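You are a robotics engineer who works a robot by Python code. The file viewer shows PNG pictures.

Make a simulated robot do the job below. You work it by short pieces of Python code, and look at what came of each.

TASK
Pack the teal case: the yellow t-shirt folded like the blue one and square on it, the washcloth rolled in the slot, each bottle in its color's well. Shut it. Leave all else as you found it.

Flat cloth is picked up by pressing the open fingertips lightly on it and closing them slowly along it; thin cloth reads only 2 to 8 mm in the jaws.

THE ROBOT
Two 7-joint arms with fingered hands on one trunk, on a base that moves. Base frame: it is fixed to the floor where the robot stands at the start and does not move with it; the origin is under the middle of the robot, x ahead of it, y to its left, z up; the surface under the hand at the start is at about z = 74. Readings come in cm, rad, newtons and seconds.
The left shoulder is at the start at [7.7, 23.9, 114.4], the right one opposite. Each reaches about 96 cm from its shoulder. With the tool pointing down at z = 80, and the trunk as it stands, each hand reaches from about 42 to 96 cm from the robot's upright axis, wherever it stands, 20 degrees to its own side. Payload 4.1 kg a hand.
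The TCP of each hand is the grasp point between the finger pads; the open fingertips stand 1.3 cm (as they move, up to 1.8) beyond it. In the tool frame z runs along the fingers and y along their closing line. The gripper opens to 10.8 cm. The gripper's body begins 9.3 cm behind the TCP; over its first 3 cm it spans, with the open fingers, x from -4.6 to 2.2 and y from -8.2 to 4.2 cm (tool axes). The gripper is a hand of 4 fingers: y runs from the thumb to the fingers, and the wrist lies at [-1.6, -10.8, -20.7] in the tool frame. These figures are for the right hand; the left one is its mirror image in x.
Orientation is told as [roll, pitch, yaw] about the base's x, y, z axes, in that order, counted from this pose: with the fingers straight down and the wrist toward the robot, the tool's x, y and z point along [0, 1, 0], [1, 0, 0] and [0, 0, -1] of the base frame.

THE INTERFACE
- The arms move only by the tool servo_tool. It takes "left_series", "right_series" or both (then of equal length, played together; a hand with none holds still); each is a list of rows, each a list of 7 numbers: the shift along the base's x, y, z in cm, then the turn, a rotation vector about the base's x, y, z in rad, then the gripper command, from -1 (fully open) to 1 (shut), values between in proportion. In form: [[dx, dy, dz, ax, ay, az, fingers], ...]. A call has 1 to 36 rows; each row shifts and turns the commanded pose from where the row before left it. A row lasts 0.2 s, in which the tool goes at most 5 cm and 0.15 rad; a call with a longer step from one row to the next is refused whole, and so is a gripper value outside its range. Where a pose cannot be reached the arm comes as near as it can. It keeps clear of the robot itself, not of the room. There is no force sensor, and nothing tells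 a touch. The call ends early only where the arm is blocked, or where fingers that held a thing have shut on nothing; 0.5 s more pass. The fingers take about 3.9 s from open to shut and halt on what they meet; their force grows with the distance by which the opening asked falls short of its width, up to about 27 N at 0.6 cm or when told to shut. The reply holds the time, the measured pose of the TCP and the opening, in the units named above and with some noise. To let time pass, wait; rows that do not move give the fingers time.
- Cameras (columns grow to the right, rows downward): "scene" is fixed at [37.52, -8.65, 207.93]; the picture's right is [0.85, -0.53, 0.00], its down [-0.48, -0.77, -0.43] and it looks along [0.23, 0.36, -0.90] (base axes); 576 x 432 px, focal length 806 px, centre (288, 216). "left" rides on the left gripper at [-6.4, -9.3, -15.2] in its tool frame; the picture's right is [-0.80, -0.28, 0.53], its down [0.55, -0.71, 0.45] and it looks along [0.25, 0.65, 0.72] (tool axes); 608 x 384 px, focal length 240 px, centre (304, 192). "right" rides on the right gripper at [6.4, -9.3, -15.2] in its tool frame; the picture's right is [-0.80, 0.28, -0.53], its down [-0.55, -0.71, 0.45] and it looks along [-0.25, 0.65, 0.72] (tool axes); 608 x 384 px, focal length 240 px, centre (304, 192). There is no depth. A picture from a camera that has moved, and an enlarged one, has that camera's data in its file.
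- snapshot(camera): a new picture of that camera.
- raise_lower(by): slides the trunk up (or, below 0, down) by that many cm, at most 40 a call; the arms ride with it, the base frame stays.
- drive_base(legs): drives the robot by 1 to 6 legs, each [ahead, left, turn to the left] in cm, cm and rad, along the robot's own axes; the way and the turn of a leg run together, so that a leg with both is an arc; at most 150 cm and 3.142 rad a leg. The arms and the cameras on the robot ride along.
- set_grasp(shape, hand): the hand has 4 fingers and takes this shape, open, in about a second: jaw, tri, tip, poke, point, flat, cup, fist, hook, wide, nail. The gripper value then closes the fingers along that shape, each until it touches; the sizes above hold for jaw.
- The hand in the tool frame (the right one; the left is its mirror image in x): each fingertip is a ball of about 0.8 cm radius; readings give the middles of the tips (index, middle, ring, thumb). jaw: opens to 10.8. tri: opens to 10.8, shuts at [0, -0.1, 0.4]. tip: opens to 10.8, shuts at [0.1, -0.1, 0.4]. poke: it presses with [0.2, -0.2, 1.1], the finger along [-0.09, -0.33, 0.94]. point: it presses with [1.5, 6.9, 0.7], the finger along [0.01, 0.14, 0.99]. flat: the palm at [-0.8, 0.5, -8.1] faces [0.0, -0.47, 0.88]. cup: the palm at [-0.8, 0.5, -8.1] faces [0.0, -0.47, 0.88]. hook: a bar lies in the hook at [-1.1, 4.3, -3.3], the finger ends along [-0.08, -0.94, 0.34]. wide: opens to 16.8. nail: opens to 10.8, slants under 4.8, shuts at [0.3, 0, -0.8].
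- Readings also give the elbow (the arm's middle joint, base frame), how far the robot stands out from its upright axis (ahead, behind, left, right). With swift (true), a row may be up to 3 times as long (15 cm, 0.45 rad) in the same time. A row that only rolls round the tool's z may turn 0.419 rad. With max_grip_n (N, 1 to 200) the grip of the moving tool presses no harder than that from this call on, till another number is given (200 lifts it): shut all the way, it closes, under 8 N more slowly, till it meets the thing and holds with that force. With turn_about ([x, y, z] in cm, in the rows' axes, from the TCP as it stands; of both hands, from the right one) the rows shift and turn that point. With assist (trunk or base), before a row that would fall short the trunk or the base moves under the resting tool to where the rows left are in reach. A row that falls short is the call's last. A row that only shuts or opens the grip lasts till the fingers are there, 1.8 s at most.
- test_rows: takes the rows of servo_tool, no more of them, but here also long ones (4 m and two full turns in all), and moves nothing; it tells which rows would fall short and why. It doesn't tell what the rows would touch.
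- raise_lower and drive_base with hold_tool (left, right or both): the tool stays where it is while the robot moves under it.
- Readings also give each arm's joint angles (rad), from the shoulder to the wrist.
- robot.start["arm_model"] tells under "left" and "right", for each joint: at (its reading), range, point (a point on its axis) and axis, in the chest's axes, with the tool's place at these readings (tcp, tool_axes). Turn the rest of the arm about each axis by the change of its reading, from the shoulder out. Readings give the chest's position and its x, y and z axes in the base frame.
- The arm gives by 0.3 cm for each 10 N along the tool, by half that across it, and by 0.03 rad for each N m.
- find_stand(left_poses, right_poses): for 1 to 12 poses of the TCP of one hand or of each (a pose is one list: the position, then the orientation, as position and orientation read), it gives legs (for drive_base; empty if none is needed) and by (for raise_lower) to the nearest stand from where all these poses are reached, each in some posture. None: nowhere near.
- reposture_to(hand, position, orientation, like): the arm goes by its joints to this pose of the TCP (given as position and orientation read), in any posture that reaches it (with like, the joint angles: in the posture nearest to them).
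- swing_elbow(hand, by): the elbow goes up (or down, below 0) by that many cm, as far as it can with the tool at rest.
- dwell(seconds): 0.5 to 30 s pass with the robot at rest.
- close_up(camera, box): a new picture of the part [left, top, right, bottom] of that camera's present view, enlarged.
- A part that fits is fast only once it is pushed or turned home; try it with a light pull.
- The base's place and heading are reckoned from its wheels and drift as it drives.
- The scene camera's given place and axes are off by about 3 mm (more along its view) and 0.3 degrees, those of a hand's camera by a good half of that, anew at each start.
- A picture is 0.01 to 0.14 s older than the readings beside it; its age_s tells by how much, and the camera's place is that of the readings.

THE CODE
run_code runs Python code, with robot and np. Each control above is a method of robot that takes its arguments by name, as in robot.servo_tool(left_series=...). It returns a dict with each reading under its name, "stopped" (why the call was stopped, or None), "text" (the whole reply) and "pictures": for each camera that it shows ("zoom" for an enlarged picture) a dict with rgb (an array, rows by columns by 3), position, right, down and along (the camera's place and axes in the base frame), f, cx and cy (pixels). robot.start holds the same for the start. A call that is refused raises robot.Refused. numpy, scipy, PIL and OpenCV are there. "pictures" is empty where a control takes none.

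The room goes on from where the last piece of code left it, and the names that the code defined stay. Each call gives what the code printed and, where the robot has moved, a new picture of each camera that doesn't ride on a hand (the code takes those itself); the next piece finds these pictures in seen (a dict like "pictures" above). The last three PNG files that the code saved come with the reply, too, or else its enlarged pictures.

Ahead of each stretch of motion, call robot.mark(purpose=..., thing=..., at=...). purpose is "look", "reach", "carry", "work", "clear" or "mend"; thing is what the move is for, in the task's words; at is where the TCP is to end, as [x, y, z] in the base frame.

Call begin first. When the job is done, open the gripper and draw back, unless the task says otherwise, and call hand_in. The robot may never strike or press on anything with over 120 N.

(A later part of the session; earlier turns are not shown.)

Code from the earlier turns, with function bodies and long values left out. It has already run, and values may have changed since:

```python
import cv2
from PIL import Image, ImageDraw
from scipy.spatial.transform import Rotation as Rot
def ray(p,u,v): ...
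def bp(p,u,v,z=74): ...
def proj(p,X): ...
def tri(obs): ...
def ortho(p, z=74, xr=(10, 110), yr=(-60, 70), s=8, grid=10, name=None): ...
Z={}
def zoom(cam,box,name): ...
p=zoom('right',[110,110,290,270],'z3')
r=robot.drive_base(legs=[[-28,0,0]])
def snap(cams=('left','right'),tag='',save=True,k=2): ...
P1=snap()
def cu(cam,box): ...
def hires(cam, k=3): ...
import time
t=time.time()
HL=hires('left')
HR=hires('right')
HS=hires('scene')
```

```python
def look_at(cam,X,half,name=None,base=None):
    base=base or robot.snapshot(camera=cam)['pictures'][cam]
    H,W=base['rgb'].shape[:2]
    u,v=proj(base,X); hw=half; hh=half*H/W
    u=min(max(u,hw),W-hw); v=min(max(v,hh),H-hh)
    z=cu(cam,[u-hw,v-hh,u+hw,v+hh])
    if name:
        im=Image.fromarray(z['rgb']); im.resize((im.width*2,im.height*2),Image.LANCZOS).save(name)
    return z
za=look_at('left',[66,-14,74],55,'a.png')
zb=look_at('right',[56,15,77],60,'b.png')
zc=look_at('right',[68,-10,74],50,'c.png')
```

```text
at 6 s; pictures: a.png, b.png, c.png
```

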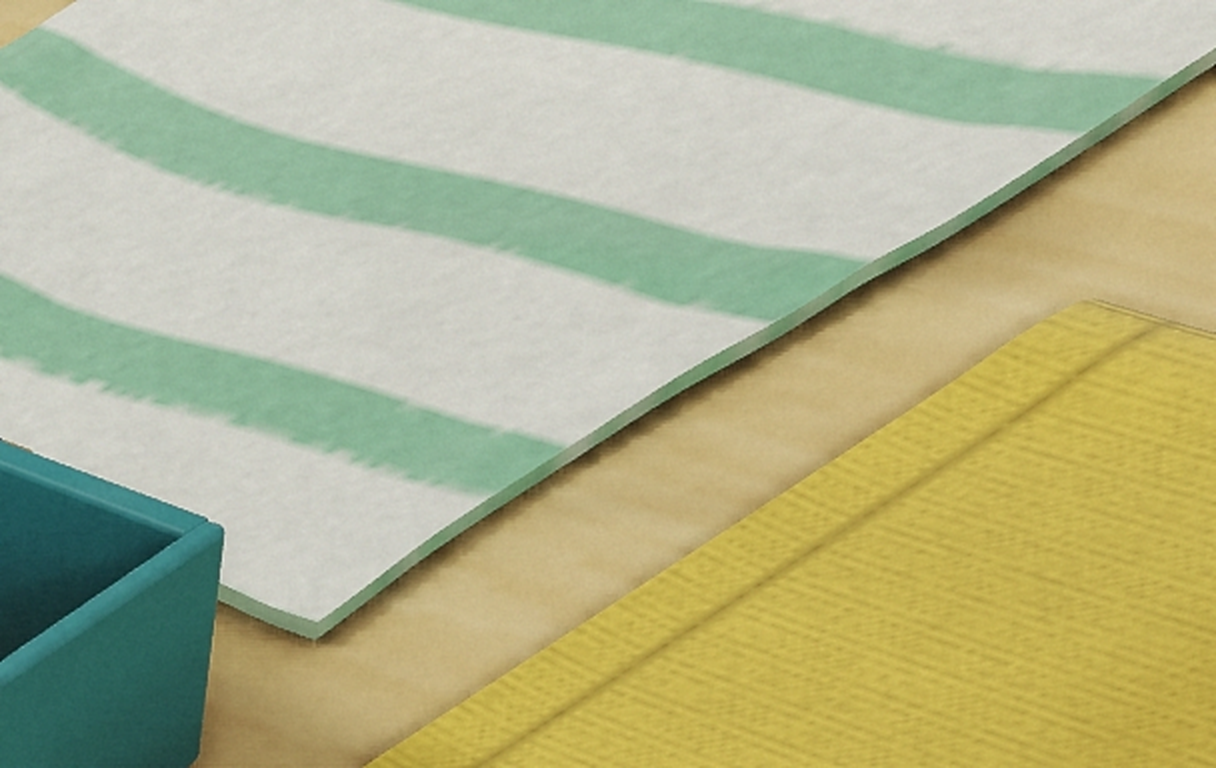

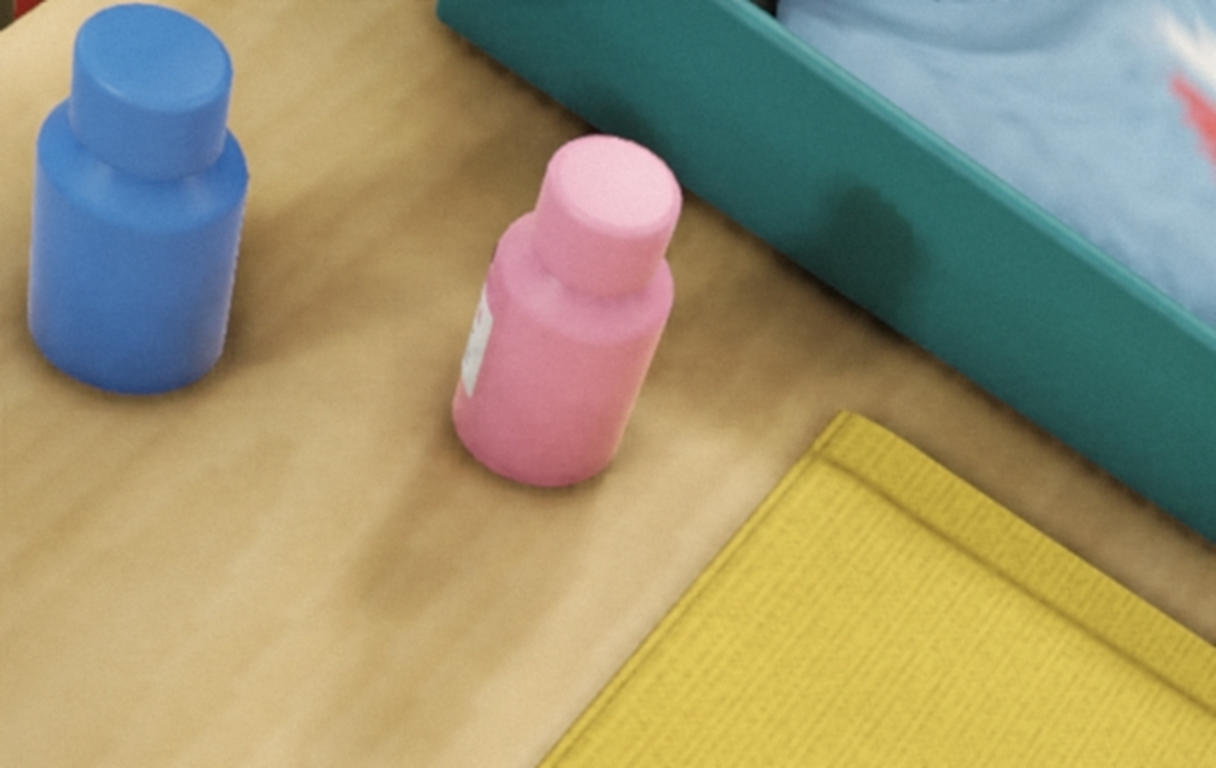

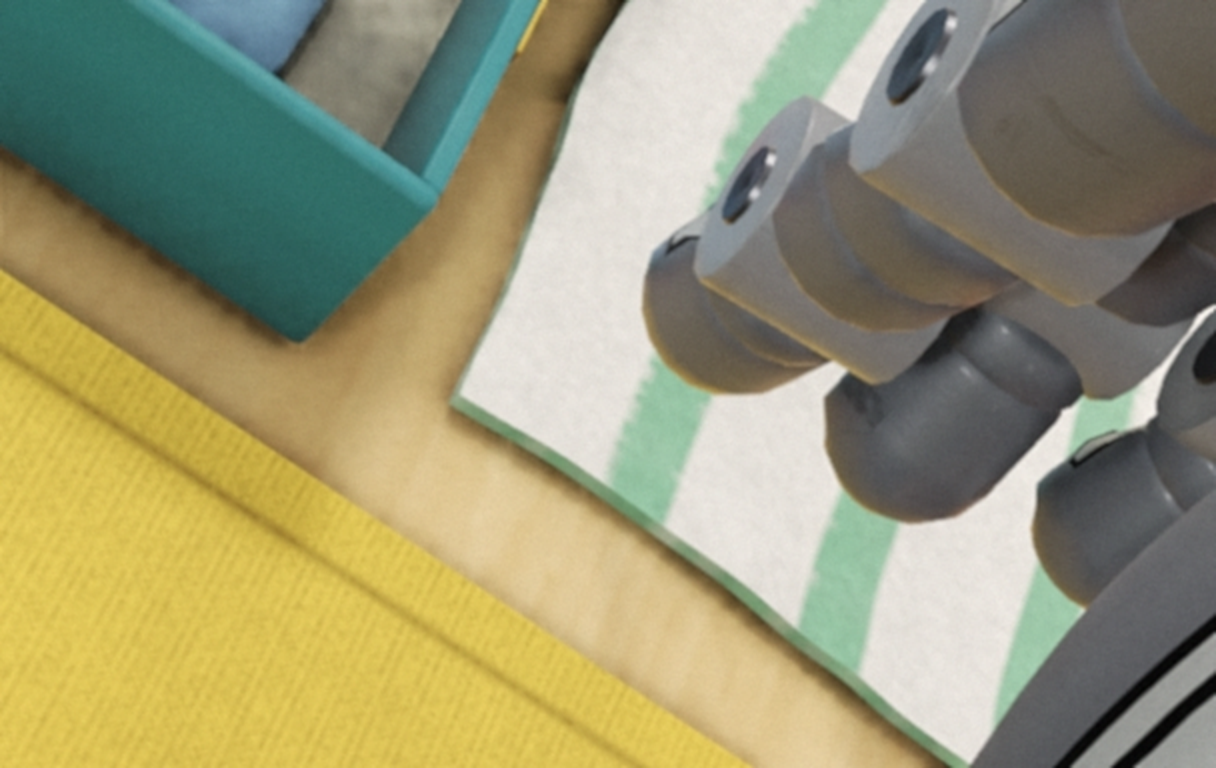

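```python
R0=np.array([[0,1,0],[1,0,0],[0,0,-1.]]).T
def RPY(r,p,y): return Rot.from_euler('xyz',[r,p,y]).as_matrix()@R0
def toRPY(R): return Rot.from_matrix(R@R0.T).as_euler('xyz')
def Rv(ax,deg):
    a=np.array({'x':[1,0,0],'y':[0,1,0],'z':[0,0,1]}[ax] if isinstance(ax,str) else ax,float)
    return Rot.from_rotvec(a/np.linalg.norm(a)*np.radians(deg)).as_matrix()
def ORI(yaw=0,rx=0,ry=0):  # yaw first, then tilt about base y, then about base x
    return Rv('x',rx)@Rv('y',ry)@Rv('z',yaw)@R0
def G(w): return float(np.clip(1-2*w/10.8,-1,1))
CMD={}; LAST={}
def sync(r,hands=('left','right')):
    for h in hands:
        g=CMD[h][2] if h in CMD else -1.
        CMD[h]=(np.array(r[h+'_position'],float),RPY(*r[h+'_orientation']),g)
sync(r); LAST['r']=r
def rows_of(h,poses,start=None):
    p,R,g=start or CMD[h]; rows=[]
    for (p2,R2,g2) in poses:
        rows.append([*(np.array(p2)-p),*Rot.from_matrix(R2@R.T).as_rotvec(),float(g2)]); p,R,g=np.array(p2,float),R2,g2
    return [[float(v) for v in x] for x in rows]
from scipy.spatial.transform import Slerp
from scipy.interpolate import PchipInterpolator
def path(h,wps,n=None,v=3.5,w=0.12,start=None,ease=True):
    """smooth path through waypoints (p,R,g) from the commanded pose"""
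    W=[start or CMD[h]]+[(np.array(a,float),b,c) for a,b,c in wps]
    d=[max(np.linalg.norm(b[0]-a[0])/v,Rot.from_matrix(b[1]@a[1].T).magnitude()/w,abs(b[2]-a[2])/0.12,1e-3) for a,b in zip(W[:-1],W[1:])]
    s=np.r_[0,np.cumsum(d)]
    if n is None: n=int(np.ceil(s[-1]*(1.2 if ease else 1)))+(1 if ease else 0)
    t=np.arange(1,n+1)/n
    if ease: t=0.55*t+0.45*(3*t*t-2*t**3)
    t=np.minimum(t*s[-1],s[-1])
    pp=PchipInterpolator(s,np.array([a[0] for a in W]))(t)
    RR=Slerp(s,Rot.from_matrix([a[1] for a in W]))(t).as_matrix()
    gg=np.interp(t,s,[a[2] for a in W])
    return [(pp[i],RR[i],gg[i]) for i in range(n)]
def report(r,hands=('left','right')):
    for h in hands:
        p=np.array(r[h+'_position']);R=RPY(*r[h+'_orientation'])
        print(h,'pos',p,'err',np.round(p-CMD[h][0],2),'roterr',np.round(Rot.from_matrix(R@CMD[h][1].T).as_rotvec(),3),'w',r[h+'_gripper_width'],'elbow',r[h+'_elbow'])
        print('   q',r[h+'_joint angles']); T=np.array(r[h+'_fingertips']); print('   tips tool',T.tolist()); print('   tips base',np.round(p+T@R.T,2).tolist())
    print('t',r['clock'],'stopped',r['stopped'],'chest',r['chest position'])
def go(left=None,right=None,quiet=False,**kw):
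    seq={h:list(s) for h,s in (('left',left),('right',right)) if s}
    n=max(len(s) for s in seq.values())
    for h in seq: seq[h]+= [seq[h][-1]]*(n-len(seq[h]))
    k=int(np.ceil(n/36)); m=int(np.ceil(n/k))
    for i in range(0,n,m):
        r=robot.servo_tool(**{h+'_series':rows_of(h,s[i:i+m]) for h,s in seq.items()},**kw)
        for h,s in seq.items(): a=s[i:i+m][-1]; CMD[h]=(np.array(a[0],float),a[1],a[2])
        LAST['r']=r
        if r['stopped'] or 'short' in r['text']:
            print('!!',r['text']); report(r,seq.keys()); sync(r,seq.keys()); return r
    if not quiet: report(r,seq.keys())
    return r
def test(left=None,right=None):
    seq={h:list(s) for h,s in (('left',left),('right',right)) if s}
    n=max(len(s) for s in seq.values())
    for h in seq: seq[h]+= [seq[h][-1]]*(n-len(seq[h]))
    idx=np.unique(np.round(np.linspace(0,n-1,min(n,36))).astype(int))
    r=robot.test_rows(**{h+'_series':rows_of(h,[s[i] for i in idx]) for h,s in seq.items()})
    print(r['text']); return r
g4=G(4.2)
Ls=[([31.3,-23.5,82],ORI(-90),g4),([31.3,-23.5,75.6],ORI(-90),g4),([31.3,-12,86],ORI(-90,-15),1),([31.3,2,77],ORI(-90,-25),1)]
for yaw,ry in [(0,0),(90,0),(90,-15),(70,-15)]:
    print('---',yaw,ry)
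    Rs=[([57.5,-16,84],ORI(yaw,0,ry),g4),([57.5,-16,75.6],ORI(yaw,0,ry),g4),([57.5,-12,79],ORI(yaw,-30,ry),1),([57.5,-6,77],ORI(yaw,-55,ry),1)]
    test(Ls,Rs)
```

```text
--- 0 0
right hand would fall short: row 4 (row 4: the arm is stretched; short by 0.4 cm and 0.035 rad; another posture of the arm reaches the last pose; with assist the robot looks for a place from which the rows are in reach)
left fingertips at the last pose, as now bent (base frame): [[30.2, -3.8, 79.3], [32.1, -3.9, 79.4], [33.9, -3.7, 79.7], [31.9, 7.3, 74.4]]
right fingertips at the last pose, as now bent (base frame): [[63.5, -5.9, 76.1], [63.6, -7.0, 77.7], [63.6, -7.7, 79.4], [51.3, -6.7, 77.5]]
--- 90 0
right hand would fall short: row 1, 2, 3, 4 (row 1: joint 7 at its end (1 is at the shoulder); short by 18.1 cm and 0.82 rad; no clear posture reaches the last pose from here; it does with the base 10.0 cm ahead and 0.0 to the left and the trunk moved by -15.0; with assist the robot looks for a place from which the rows are in reach)
left fingertips at the last pose, as now bent (base frame): [[30.2, -3.8, 79.3], [32.1, -3.9, 79.4], [33.9, -3.7, 79.7], [31.9, 7.3, 74.4]]
right fingertips at the last pose, as now bent (base frame): [[56.5, -2.9, 71.9], [58.4, -2.9, 71.8], [60.2, -2.5, 72.0], [58.1, -9.8, 82.0]]
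--- 90 -15
left hand would fall short: row 1 (row 1: the arm would meet the other arm; short by 5.8 cm and 0.122 rad; another posture of the arm reaches the last pose; with assist the robot looks for a place from which the rows are in reach)
right hand would fall short: row 1, 2, 3, 4 (row 1: joint 7 at its end (1 is at the shoulder); short by 16.6 cm and 0.768 rad; the last pose is in reach with the trunk moved by -5.0 cm; with assist the robot looks for a place from which the rows are in reach)
left fingertips at the last pose, as now bent (base frame): [[30.2, -3.8, 79.3], [32.1, -3.9, 79.4], [33.9, -3.7, 79.7], [31.9, 7.3, 74.4]]
right fingertips at the last pose, as now bent (base frame): [[56.6, -3.1, 71.7], [58.5, -2.6, 71.9], [60.1, -2.0, 72.4], [58.1, -9.6, 82.1]]
--- 70 -15
left hand would fall short: row 1, 2 (row 1: the arm would meet the other arm; short by 5.7 cm and 0.122 rad; another posture of the arm reaches the last pose; with assist the robot looks for a place from which the rows are in reach)
right hand would fall short: row 1, 2, 3, 4 (row 1: joint 7 at its end (1 is at the shoulder); short by 12.7 cm and 0.454 rad; another posture of the arm reaches the last pose; with assist the robot looks for a place from which the rows are in reach)
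left fingertips at the last pose, as now bent (base frame): [[30.2, -3.8, 79.3], [32.1, -3.9, 79.4], [33.9, -3.7, 79.7], [31.9, 7.3, 74.4]]
right fingertips at the last pose, as now bent (base frame): [[58.7, -2.7, 72.1], [60.4, -2.6, 72.8], [62.0, -2.3, 73.8], [56.1, -10.0, 81.6]]
at 6 s; pictures: scene
```

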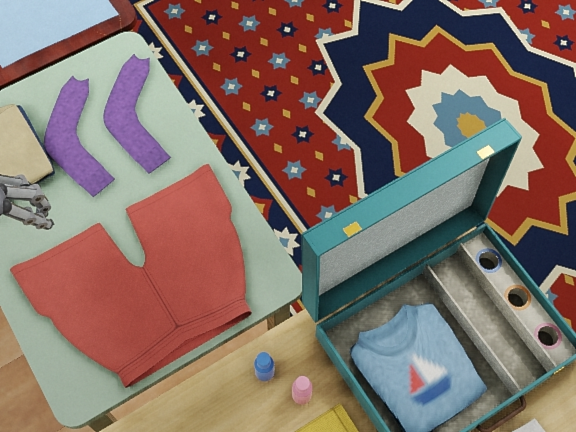

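```python
AM=robot.start['arm_model']
def rodr(a,t):
    K=np.array([[0,-a[2],a[1]],[a[2],0,-a[0]],[-a[1],a[0],0]]); return np.eye(3)+np.sin(t)*K+(1-np.cos(t))*K@K
MD={}
for h in AM:
    m=AM[h]; ax=np.array(m['axis']); ax/=np.linalg.norm(ax,axis=1)[:,None]
    U,_,V=np.linalg.svd(np.array(m['tool_axes']).T)
    MD[h]=dict(q0=np.array(m['at']),rng=np.array(m['range']),pt=np.array(m['point']),ax=ax,tcp=np.array(m['tcp']),R=U@V)
def chest(r=None):
    r=r or LAST['r']; U,_,V=np.linalg.svd(np.array(r['chest axes']).T); return np.array(r['chest position'],float),U@V
def fk(h,q,ch):
    m=MD[h]; R=ch[1].copy(); t=ch[0].copy(); pts=[];axs=[]
    for i in range(7):
        pts.append(R@m['pt'][i]+t); axs.append(R@m['ax'][i])
        Ri=rodr(m['ax'][i],q[i]-m['q0'][i]); t=t+R@(m['pt'][i]-Ri@m['pt'][i]); R=R@Ri
    return R@m['tcp']+t,R@m['R'],np.array(pts),np.array(axs)
def ik(h,p,R,q,ch,it=60,center=0.0):
    m=MD[h]; q=np.array(q,float); lo,hi=m['rng'].T
    for k in range(it):
        pp,RR,pts,axs=fk(h,q,ch)
        e=np.r_[(np.array(p)-pp)/30,Rot.from_matrix(R@RR.T).as_rotvec()]
        if np.linalg.norm(e)<1e-3 and (center==0 or k>it*0.7): break
        J=np.r_[np.cross(axs,pp-pts).T/30,axs.T]
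        W=np.ones(7)
        for _ in range(2):
            Jw=J*W; Ji=Jw.T@np.linalg.inv(Jw@Jw.T+2e-3*np.eye(6)); dq=W*(Ji@e)
            if center and k<it*0.7:
                x=(q-(lo+hi)/2)/((hi-lo)/2); gq=-center*np.sign(x)*np.abs(x)**5
                dq+=W*((np.eye(7)-Ji@Jw)@gq)
            W=np.where(((q<=lo+1e-3)&(dq<0))|((q>=hi-1e-3)&(dq>0)),0,W)
        dq*=min(1,0.4/max(np.abs(dq).max(),1e-9))
        q=np.clip(q+dq,lo,hi)
    pp,RR,pts,axs=fk(h,q,ch)
    return q,np.linalg.norm(pp-p),Rot.from_matrix(R@RR.T).magnitude(),pts
def margin(h,q): lo,hi=MD[h]['rng'].T; return np.minimum(q-lo,hi-q)
rs=np.random.RandomState(0)
def allik(h,p,R,ch,n=16,show=True):
    lo,hi=MD[h]['rng'].T; out=[]
    for k in range(n):
        q,e1,e2,pts=ik(h,np.array(p,float),R,lo+(hi-lo)*(0.15+0.7*rs.rand(7)),ch,it=90,center=0.5)
        if e1<0.15 and e2<0.01 and all(np.abs(q-o[0]).max()>0.7 for o in out): out.append((q,pts))
    if show:
        for q,pts in out: print('   ',np.round(q,2),'m',round(margin(h,q).min(),2),'elbow',np.round(pts[3]))
    return out
ch=chest()
for h in ['left','right']:
    print(fk(h,LAST['r'][h+'_joint angles'],ch)[0],LAST['r'][h+'_position'])
ch2=(ch[0]+[6,0,0],ch[1])
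for yaw in [-45,0,45,90]:
    print('right yaw',yaw); allik('right',[57.5,-16,75.6],ORI(yaw),ch2)
for yaw in [0,-45,-90]:
    print('left yaw',yaw); allik('left',[31.3,-23.5,75.6],ORI(yaw),ch2)
```

```text
[ 28.13602276  45.35262867 114.76978533] [28.52, 45.54, 114.4]
[ 34.50267494  -1.42492882 106.3088096 ] [34.84, -1.22, 106.05]
right yaw -45
    [ 0.69  0.01 -0.32  1.26 -0.35 -1.65  1.19] m 0.36 elbow [ 18. -20.  86.]
    [ 1.13  0.59 -1.41  1.49  0.67 -1.56  2.03] m 0.45 elbow [ 28. -36. 103.]
    [ 1.49  0.57 -1.8   1.16 -2.03  1.21 -1.23] m 0.76 elbow [ 31. -31. 115.]
    [ 0.66 -0.15  0.22  1.47  2.49  1.58 -2.48] m 0.25 elbow [ 17. -16.  86.]
right yaw 0
    [ 0.68  0.46 -0.69  1.57  0.32 -1.33  0.84] m 0.68 elbow [ 19. -36.  89.]
    [ 1.41  0.77 -1.71  1.33 -2.14  0.75 -1.9 ] m 0.72 elbow [ 29. -39. 114.]
right yaw 45
    [ 0.94  0.78 -1.1   1.53  1.13 -0.8   0.13] m 0.99 elbow [ 23. -44. 101.]
    [ 1.52 -0.35  2.19  1.47  2.43  1.33  1.19] m 0.05 elbow [ 26.  -4. 107.]
    [ 1.72  0.64 -2.39  1.51  2.13  0.06 -0.01] m 0.17 elbow [ 31. -32. 123.]
    [ 1.55  0.78 -2.28  1.44  0.52  0.05  1.38] m 0.29 elbow [ 29. -39. 118.]
    [ 1.77  0.5  -2.56  1.18 -2.47 -0.29 -1.51] m 0.01 elbow [ 31. -27. 123.]
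right yaw 90
    [ 1.01  0.58 -0.81  1.07  1.64 -1.28 -1.11] m 0.73 elbow [ 26. -37. 100.]
    [ 1.12  0.6  -1.25  0.63 -0.98  1.18  1.55] m 0.59 elbow [ 28. -36. 103.]
    [ 1.44 -0.11  2.11  1.04  2.1   1.64  0.77] m 0.29 elbow [ 29. -13. 106.]
    [ 1.37 -0.1   1.63  0.67 -0.66 -1.66 -1.92] m 0.31 elbow [ 30. -14. 105.]
left yaw 0
    [ 1.76 -0.13 -1.8   1.34 -2.06  1.23 -1.1 ] m 0.27 elbow [ 27.   4. 117.]
    [ 1.33 -0.05 -1.68  1.66  0.64 -1.62  2.11] m 0.35 elbow [ 28.  11. 103.]
    [ 0.43 -0.39 -0.72  1.61  2.65  1.71 -2.4 ] m 0.01 elbow [ 7.  6. 83.]
left yaw -45
    [ 1.65  0.08 -1.75  1.5  -2.25  0.81 -1.77] m 0.49 elbow [ 30.  12. 115.]
    [ 2.25 -0.28 -2.57  1.61 -0.2  -0.35 -2.91] m 0.0 elbow [ 19.  -4. 128.]
    [ 1.12  0.13 -1.53  1.76  0.45 -1.22  1.23] m 0.53 elbow [27. 19. 97.]
left yaw -90
    [ 1.1   0.18 -1.36  1.68  1.   -0.92  0.14] m 0.58 elbow [27. 21. 97.]
    [ 0.92  0.06 -0.95  1.31 -2.08  1.13  2.69] m 0.31 elbow [24. 19. 92.]
at 6 s; pictures: none, as the robot has not moved
```

```python
im=Image.fromarray(HR['rgb']); im.crop((900,400,1824,1152)).save('a.png')
im=Image.fromarray(HL['rgb']); im.crop((1100,500,1824,1152)).save('b.png')
# follow a path with the model
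def follow(h,q,poses,ch,verbose=True,center=0.15):
    out=[]
    for p,R,g in poses:
        q,e1,e2,pts=ik(h,np.array(p,float),R,q,ch,it=25,center=center); out.append((q,e1,e2,pts))
        if verbose: print(np.round(p,1),np.round(q,2),'m %.2f e %.1f %.2f'%(margin(h,q).min(),e1,e2),'elb',np.round(pts[3]),'wr',np.round(pts[5]))
    return out
for dz in [0,-8]:
    c=(ch[0]+[0,0,dz],ch[1]); print(dz)
    o=follow('right',np.array([1.0,0.7,-1.0,1.4,1.5,-1.1,-0.8]),[([47,-19,88],ORI(80),0),([47,-17,76],ORI(80),0),([57,-13,77],ORI(80,0,-12),0),([57,-6,78],ORI(80,-30,-12),0),([57,9,76],ORI(75,0,-15),0)],c)
```

```text
0
[ 47 -19  88] [ 1.03  0.9  -0.84  1.58  1.71 -1.2  -0.65] m 0.81 e 0.0 0.00 elb [ 17. -47. 107.] wr [ 47. -30. 109.]
[ 47 -17  76] [ 0.91  0.77 -0.9   1.46  1.59 -1.08 -0.75] m 0.93 e 0.0 0.00 elb [ 16. -44. 100.] wr [ 47. -28.  97.]
[ 57 -13  77] [ 1.02  0.58 -0.88  1.15  1.5  -0.98 -0.95] m 0.98 e 0.0 0.00 elb [ 21. -37. 101.] wr [ 52. -24.  97.]
[57 -6 78] [ 1.26  0.34 -1.23  1.02  1.19 -1.16 -0.6 ] m 0.75 e 0.0 0.00 elb [ 25. -25. 105.] wr [ 52.  -5. 101.]
[57  9 76] [ 1.15  0.22 -1.06  0.98  1.21 -0.75 -0.54] m 0.62 e 0.0 0.00 elb [ 23. -22. 100.] wr [50. -2. 96.]
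-8
[ 47 -19  88] [ 1.14  0.95 -0.81  1.6   1.78 -1.29 -0.59] m 0.72 e 0.0 0.00 elb [ 18. -47. 103.] wr [ 47. -30. 109.]
[ 47 -17  76] [ 1.    0.85 -0.88  1.56  1.66 -1.14 -0.66] m 0.86 e 0.0 0.00 elb [ 17. -46.  97.] wr [ 47. -28.  97.]
[ 57 -13  77] [ 1.1   0.66 -0.88  1.27  1.53 -1.05 -0.83] m 0.96 e 0.0 0.00 elb [ 21. -39.  97.] wr [ 52. -24.  97.]
[57 -6 78] [ 1.38  0.43 -1.25  1.13  1.29 -1.24 -0.55] m 0.76 e 0.0 0.00 elb [ 26. -27. 102.] wr [ 52.  -5. 101.]
[57  9 76] [ 1.24  0.31 -1.08  1.13  1.24 -0.84 -0.41] m 0.71 e 0.0 0.00 elb [ 24. -24.  96.] wr [50. -2. 96.]
at 6 s; pictures: a.png, b.png
```

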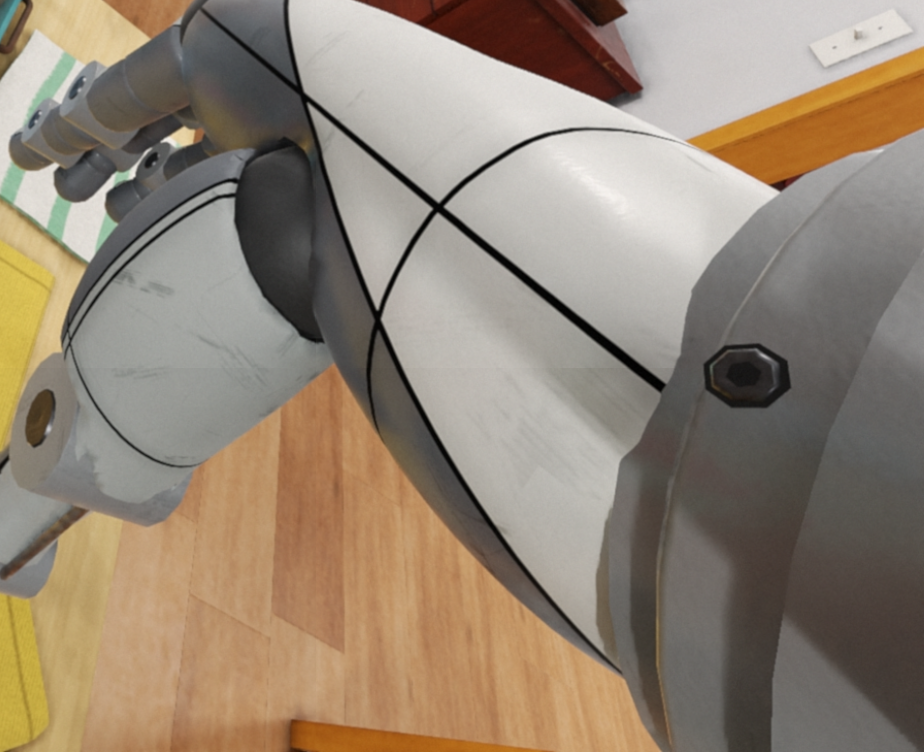

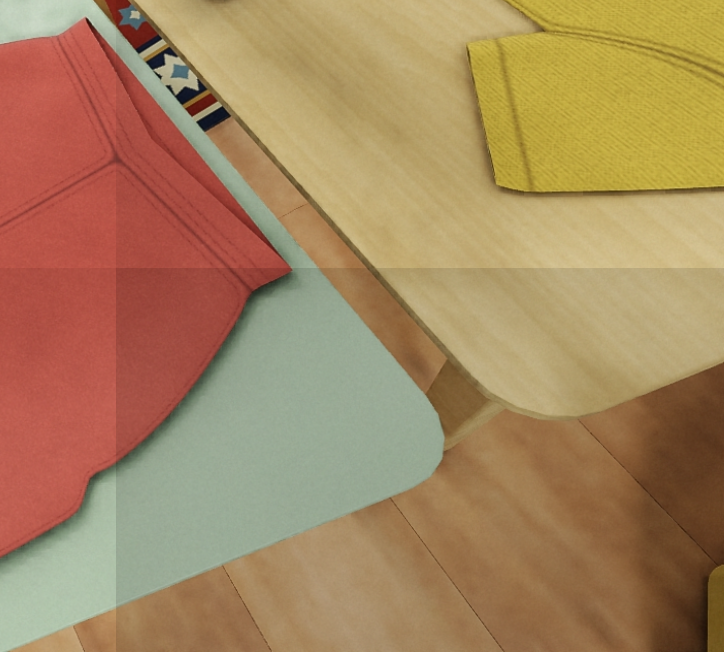

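```python
robot.mark(purpose='reach',thing='yellow t-shirt',at=[52,-19,88])
Rr=ORI(80)
r=robot.reposture_to(hand='right',position=[52,-19,88],orientation=[float(a) for a in toRPY(Rr)],like=[1.05,0.8,-0.84,1.45,1.65,-1.2,-0.7])
print(r['text']); LAST['r']=r
CMD['right']=(np.array([52,-19,88.]),Rr,-1.)
report(r)
g4=G(4.2)
Lp=path('left',[([31,5,98],ORI(-55),-0.3),([31.3,-21,84],ORI(-88),g4),([31.3,-23.5,80],ORI(-90),g4)],v=4.2,w=0.125)
print(len(Lp)); test(left=Lp)
P2=snap(('right',))
```

```text
clock: 11.3
left_position: [28.52, 45.53, 114.41]
left_orientation: [-0.005, 0.0, 0.002]
left_gripper_width: 10.76
left_shape: jaw
left_fingertips: [[-0.89, 6.08, 0.37], [1.03, 6.2, 0.41], [2.75, 6.2, 0.02], [0.66, -6.13, 0.23]]
left_joint angles: [0.333, 1.553, 0.305, 2.218, 1.51, -1.588, 0.731]
left_elbow: [-7.3, 61.8, 116.2]
right_position: [52.02, -19.0, 87.99]
right_orientation: [0.002, 0.004, 1.396]
right_gripper_width: 10.8
right_shape: jaw
right_fingertips: [[0.82, 6.03, 0.4], [-1.07, 6.32, 0.45], [-2.84, 6.18, 0.02], [-0.7, -6.08, 0.2]]
right_joint angles: [1.08, 0.782, -0.784, 1.339, 1.682, -1.295, -0.771]
right_elbow: [19.5, -42.8, 106.2]
trunk travel left (down, up): [-64.9, 29.1]
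robot x, y, heading: [-21.6, 0.21, -0.001]
stands out: [79.0, 29.0, 69.0, 51.0]
chest position: [-20.92, 0.18, 114.24]
chest axes: [[1.0, 0.0021, -0.0038], [-0.0021, 1.0, -0.001], [0.0038, 0.001, 1.0]]
left pos [ 28.52  45.53 114.41] err [ 0.   -0.01  0.01] roterr [0. 0. 0.] w 10.76 elbow [-7.3, 61.8, 116.2]
   q [0.333, 1.553, 0.305, 2.218, 1.51, -1.588, 0.731]
   tips tool [[-0.89, 6.08, 0.37], [1.03, 6.2, 0.41], [2.75, 6.2, 0.02], [0.66, -6.13, 0.23]]
   tips base [[34.6, 44.65, 114.04], [34.72, 46.57, 113.99], [34.71, 48.29, 114.38], [22.39, 46.18, 114.18]]
right pos [ 52.02 -19.    87.99] err [ 0.02  0.   -0.01] roterr [-0.004  0.003 -0.   ] w 10.8 elbow [19.5, -42.8, 106.2]
   q [1.08, 0.782, -0.784, 1.339, 1.682, -1.295, -0.771]
   tips tool [[0.82, 6.03, 0.4], [-1.07, 6.32, 0.45], [-2.84, 6.18, 0.02], [-0.7, -6.08, 0.2]]
   tips base [[52.26, -12.92, 87.57], [54.17, -12.96, 87.51], [55.89, -13.41, 87.94], [51.65, -25.11, 87.81]]
t 11.3 stopped None chest [-20.92, 0.18, 114.24]
24
every row is in reach
left fingertips at the last pose, as now bent (base frame): [[30.2, -29.7, 79.7], [32.1, -29.8, 79.7], [33.9, -29.8, 80.1], [31.8, -17.5, 79.9]]
at 11 s; pictures: scene, right.png
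```

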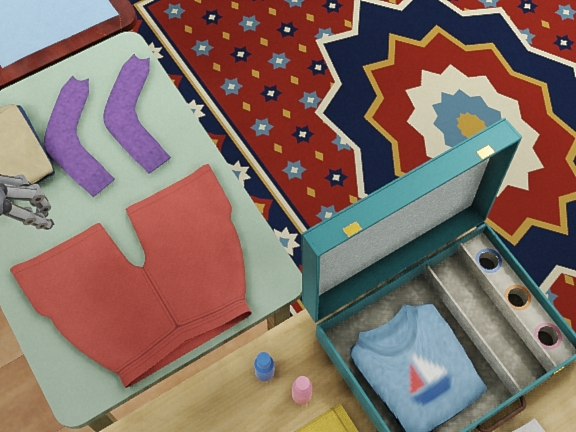

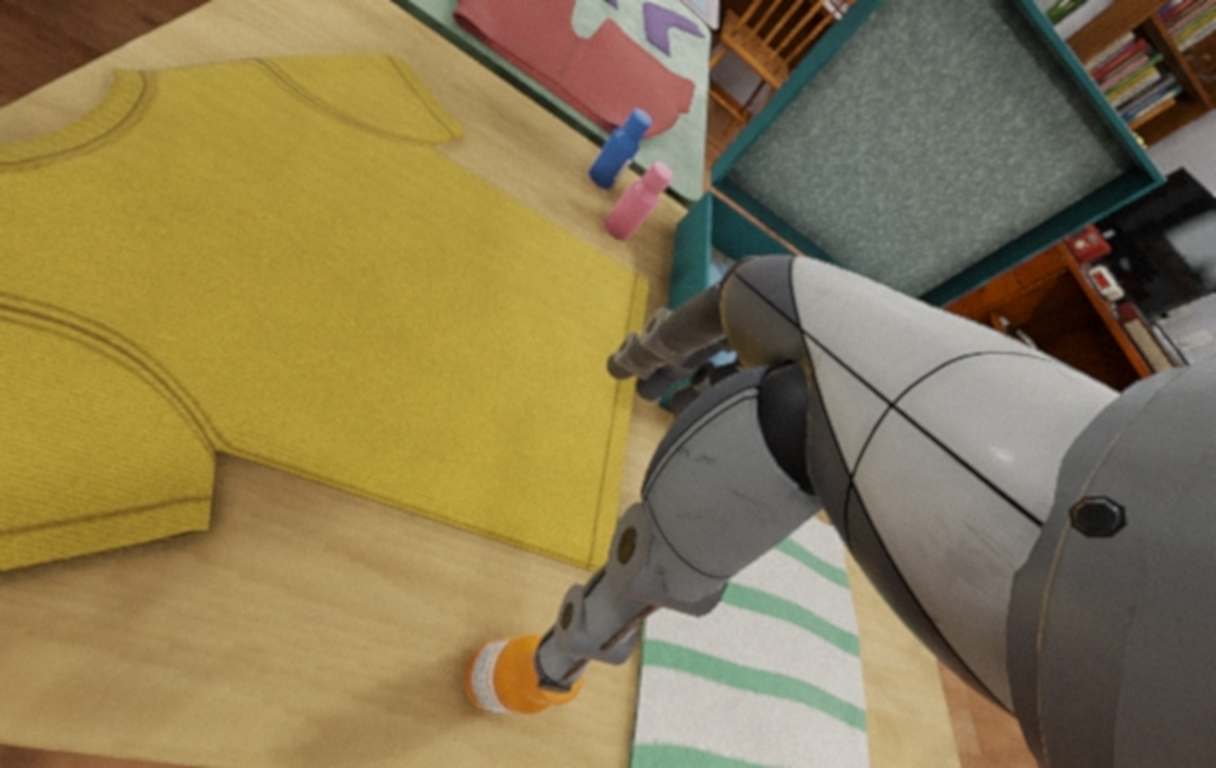

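```python
robot.mark(purpose='reach',thing='yellow t-shirt',at=[31.3,-23.3,78])
Lp=path('left',[([31,5,98],ORI(-55),-0.3),([31.3,-21,83.5],ORI(-88),g4),([31.3,-23.3,78],ORI(-90),g4)],v=4.2,w=0.125)
Rp=path('right',[([53,-17.5,84],ORI(85),G(5.4))],n=len(Lp))
r=go(Lp,Rp)
P2=snap()
ortho(P2['left'],name='a.png',xr=(15,70),yr=(-35,15),s=16,grid=5,z=74.2)
```

```text
left pos [ 31.15 -23.38  78.09] err [-0.15 -0.08  0.09] roterr [-0.003  0.002 -0.   ] w 4.12 elbow [20.7, 19.8, 96.3]
   q [1.065, 0.129, -1.15, 1.56, 1.079, -1.065, -0.084]
   tips tool [[-0.79, 2.78, 0.59], [0.99, 2.82, 0.43], [2.73, 2.93, 0.02], [0.24, -2.88, 0.28]]
   tips base [[30.36, -26.16, 77.51], [32.14, -26.2, 77.67], [33.88, -26.31, 78.07], [31.39, -20.5, 77.8]]
right pos [ 52.99 -17.51  84.04] err [-0.01 -0.01  0.04] roterr [0.003 0.002 0.003] w 5.36 elbow [20.7, -39.8, 104.6]
   q [1.084, 0.689, -0.796, 1.204, 1.684, -1.311, -0.927]
   tips tool [[0.76, 3.47, 0.51], [-0.92, 3.52, 0.35], [-2.7, 3.54, -0.01], [-0.32, -3.5, 0.33]]
   tips base [[52.52, -13.99, 83.54], [54.2, -14.08, 83.7], [55.98, -14.21, 84.06], [53.02, -21.02, 83.7]]
t 17.2 stopped None chest [-20.8, -0.08, 114.13]
at 17 s; pictures: scene, left.png, right.png, a.png
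```

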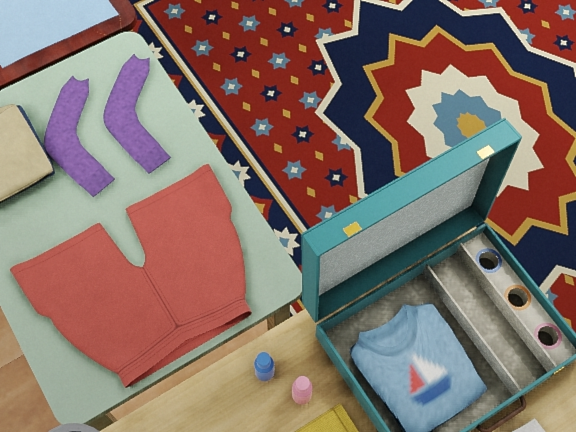

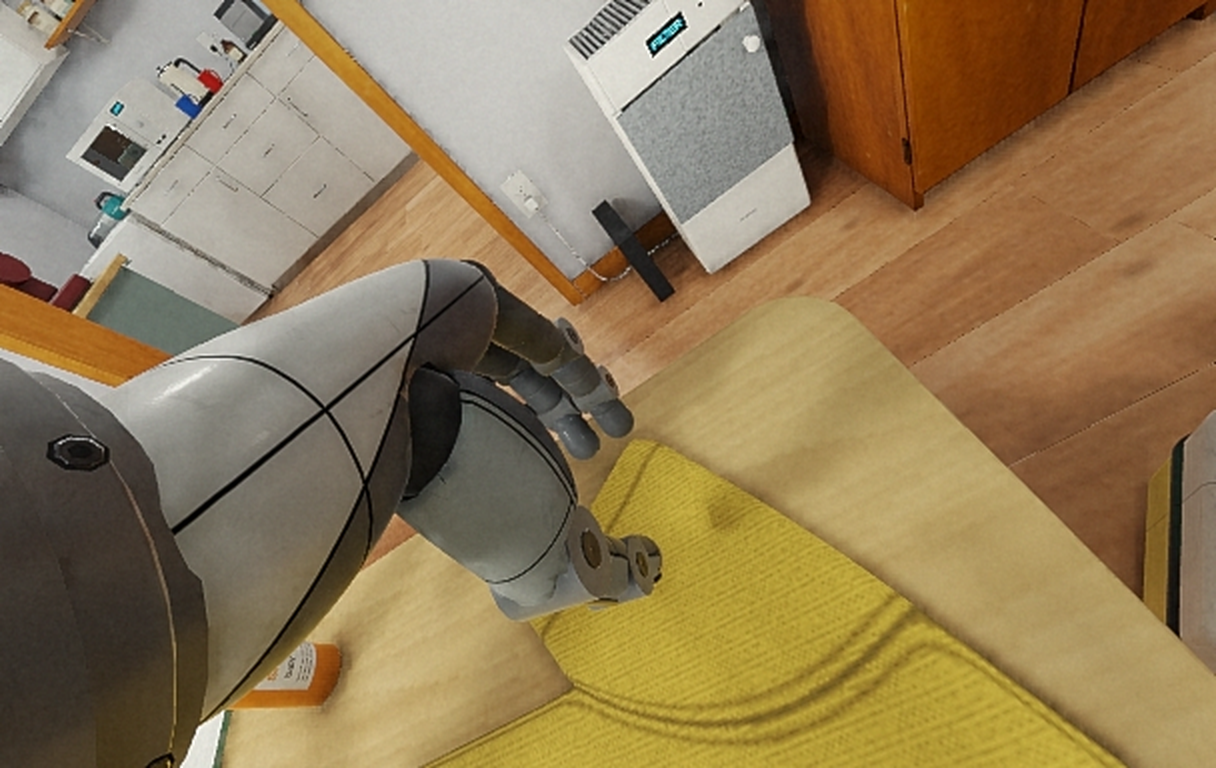

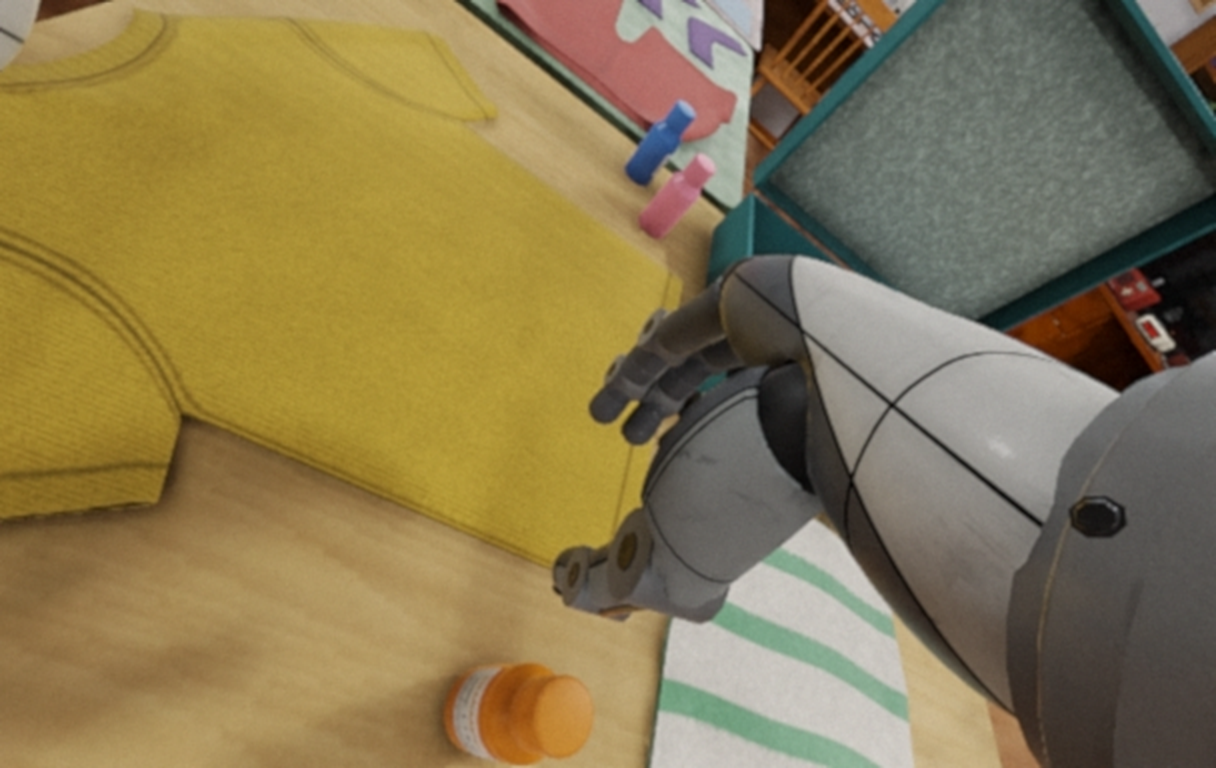

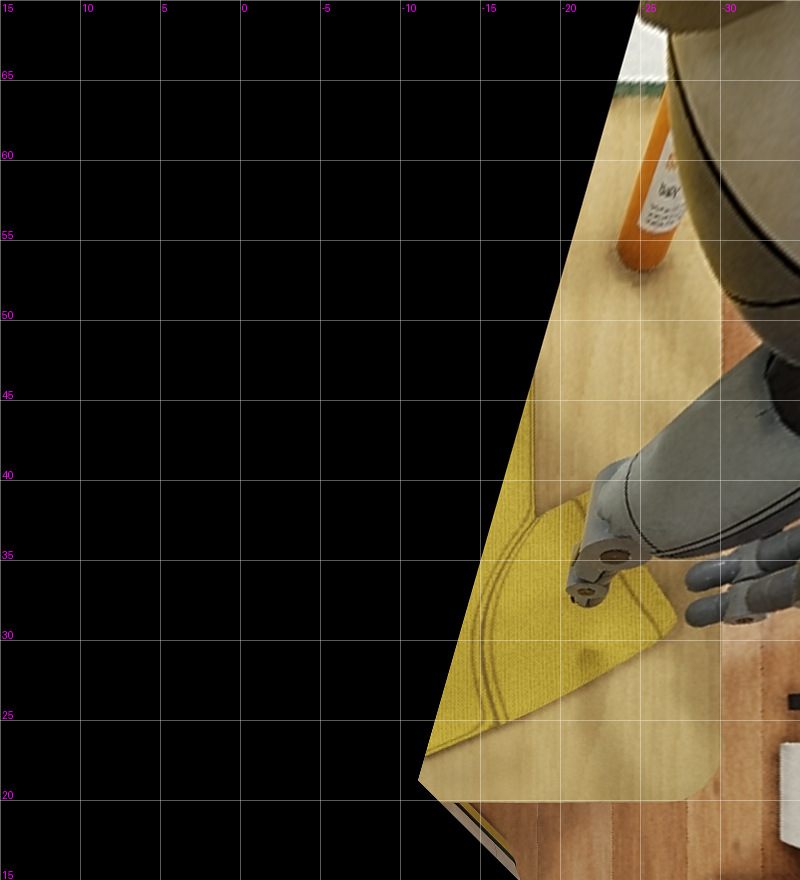

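```python
robot.mark(purpose='reach',thing='yellow t-shirt',at=[31.4,-23.4,75.3])
Lp=path('left',[([31.4,-23.4,75.3],ORI(-90,-2),g4)],n=5)
r=go(Lp)
z=look_at('left',[31.4,-23.4,75],70,'a.png')
```

```text
left pos [ 31.25 -23.56  75.56] err [-0.15 -0.16  0.26] roterr [-0.     0.002 -0.002] w 4.16 elbow [19.8, 20.0, 94.8]
   q [1.021, 0.12, -1.164, 1.524, 1.065, -1.004, -0.131]
   tips tool [[-0.79, 2.78, 0.59], [0.99, 2.82, 0.43], [2.73, 2.93, 0.02], [0.24, -2.88, 0.28]]
   tips base [[30.45, -26.36, 75.07], [32.23, -26.4, 75.23], [33.97, -26.5, 75.64], [31.5, -20.69, 75.18]]
t 18.8 stopped None chest [-20.83, -0.08, 114.14]
at 19 s; pictures: scene, a.png
```

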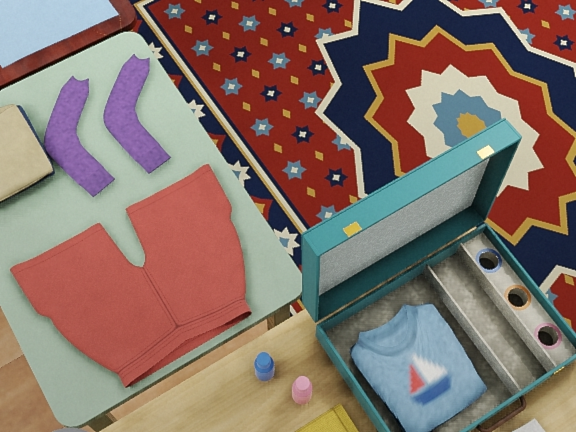

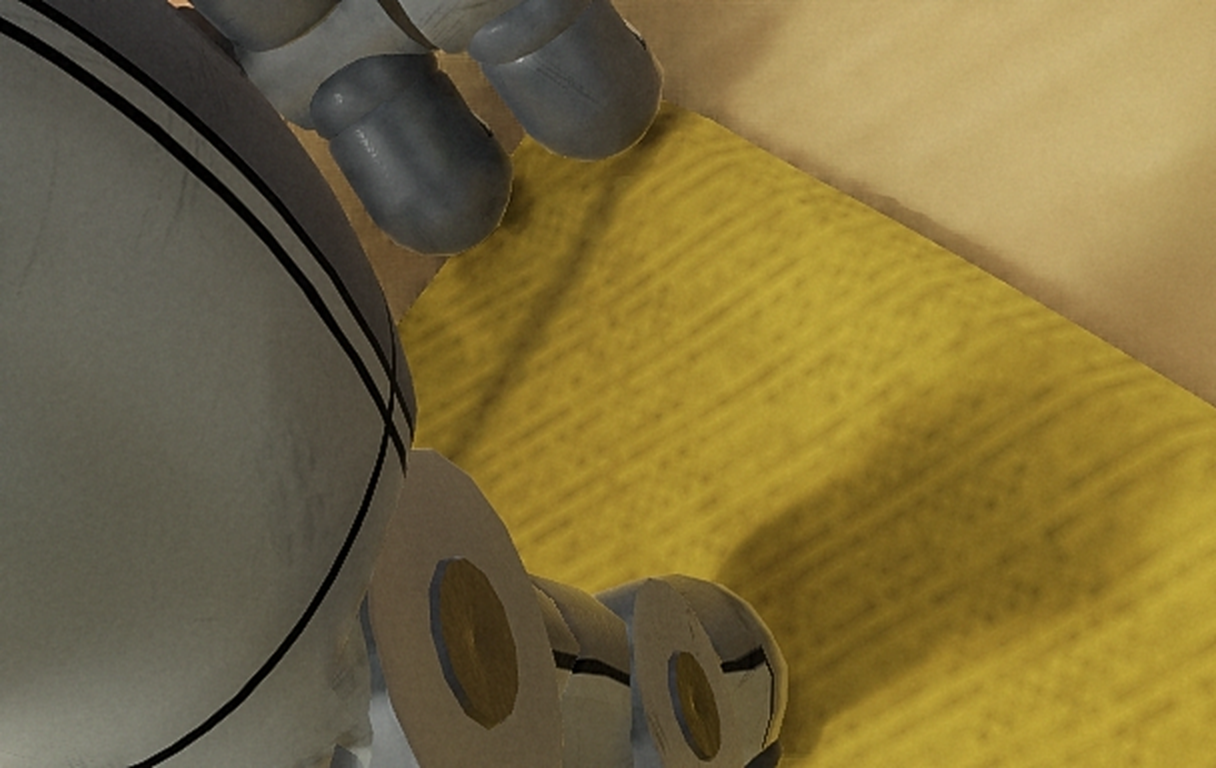

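```python
robot.mark(purpose='reach',thing='yellow t-shirt',at=[31.4,-23.4,75.1])
r=go([(np.array([31.4,-23.4,75.1]),ORI(-90,-2),g4)])
z=look_at('left',[31.4,-23.4,75],70,'a.png')
```

```text
left pos [ 31.25 -23.54  75.52] err [-0.15 -0.14  0.42] roterr [ 0.002 -0.    -0.   ] w 4.19 elbow [19.8, 19.9, 94.8]
   q [1.021, 0.12, -1.166, 1.522, 1.063, -1.004, -0.131]
   tips tool [[-0.79, 2.78, 0.59], [1.0, 2.86, 0.37], [2.73, 2.93, 0.02], [0.24, -2.88, 0.28]]
   tips base [[30.46, -26.34, 75.02], [32.25, -26.41, 75.24], [33.98, -26.47, 75.6], [31.49, -20.67, 75.15]]
t 19.5 stopped None chest [-20.87, -0.06, 114.14]
at 19 s; pictures: scene, a.png
```

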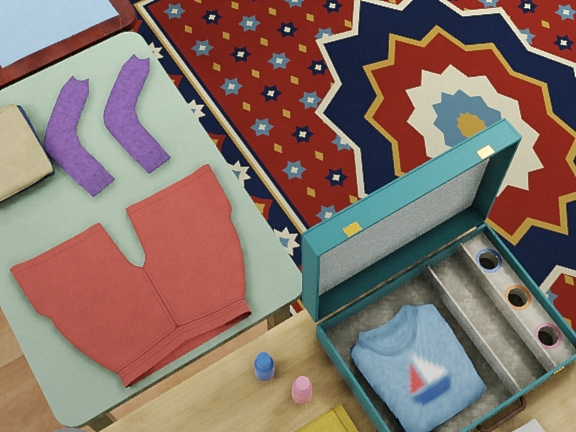

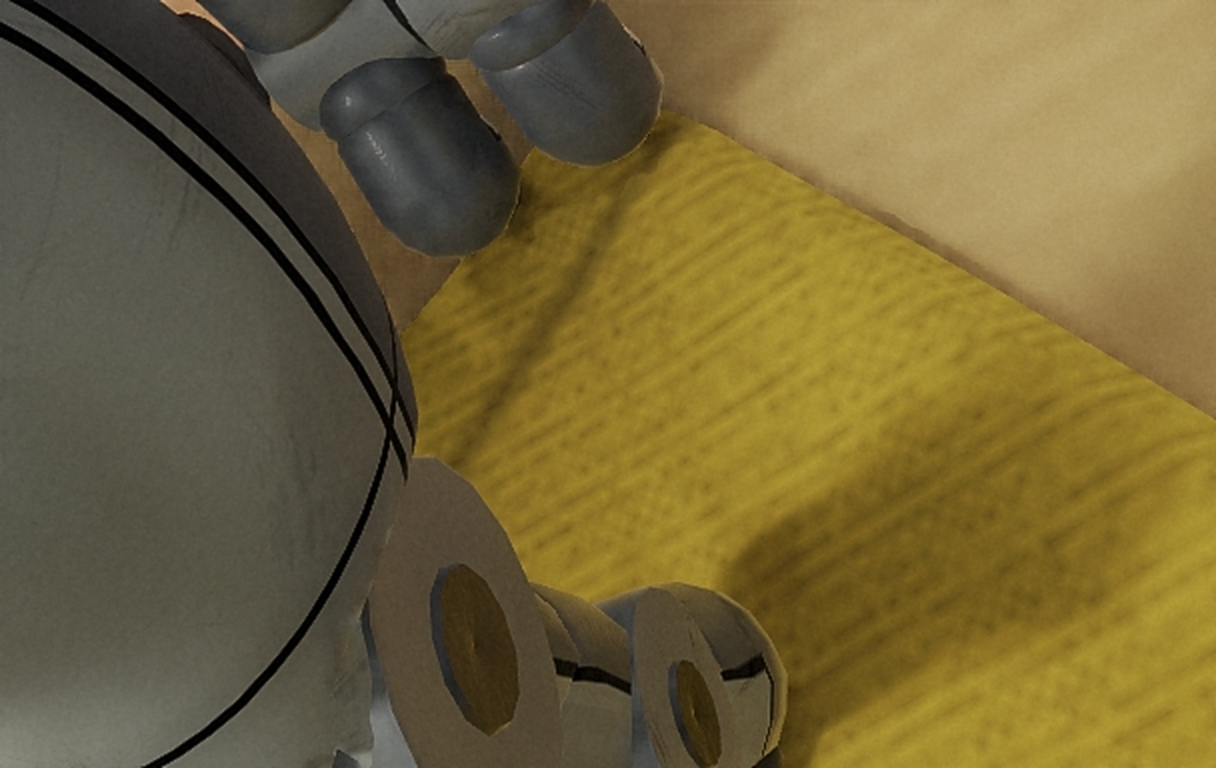

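```python
robot.mark(purpose='reach',thing='yellow t-shirt',at=[31.4,-21.6,75.5])
def pinch(h,shift,w0,n=10,dz=0.0,hold=2):
    p,R,g=CMD[h]; out=[]
    for i in range(1,n+1):
        t=i/n; out.append((p+np.array(shift)*t+np.array([0,0,dz*t]),R,G(w0*(1-t))))
    return out+[out[-1]]*hold
r=go(pinch('left',[0,1.8,0],4.2,dz=0.05))
z=look_at('left',[31.4,-22,75],70,'a.png')
P2=snap(('right',))
```

```text
left pos [ 31.24 -21.76  75.42] err [-0.16 -0.16  0.27] roterr [-0.003  0.003 -0.   ] w 0.32 elbow [19.7, 21.8, 94.4]
   q [1.0, 0.164, -1.161, 1.571, 1.066, -1.007, -0.134]
   tips tool [[-0.95, 0.94, 0.38], [1.03, 0.14, -0.02], [2.81, 0.47, 0.04], [-0.24, 0.11, -0.08]]
   tips base [[30.29, -22.71, 75.08], [32.27, -21.9, 75.44], [34.05, -22.23, 75.39], [31.0, -21.87, 75.5]]
t 22.4 stopped None chest [-20.83, -0.06, 114.14]
at 23 s; pictures: scene, a.png, right.png
```

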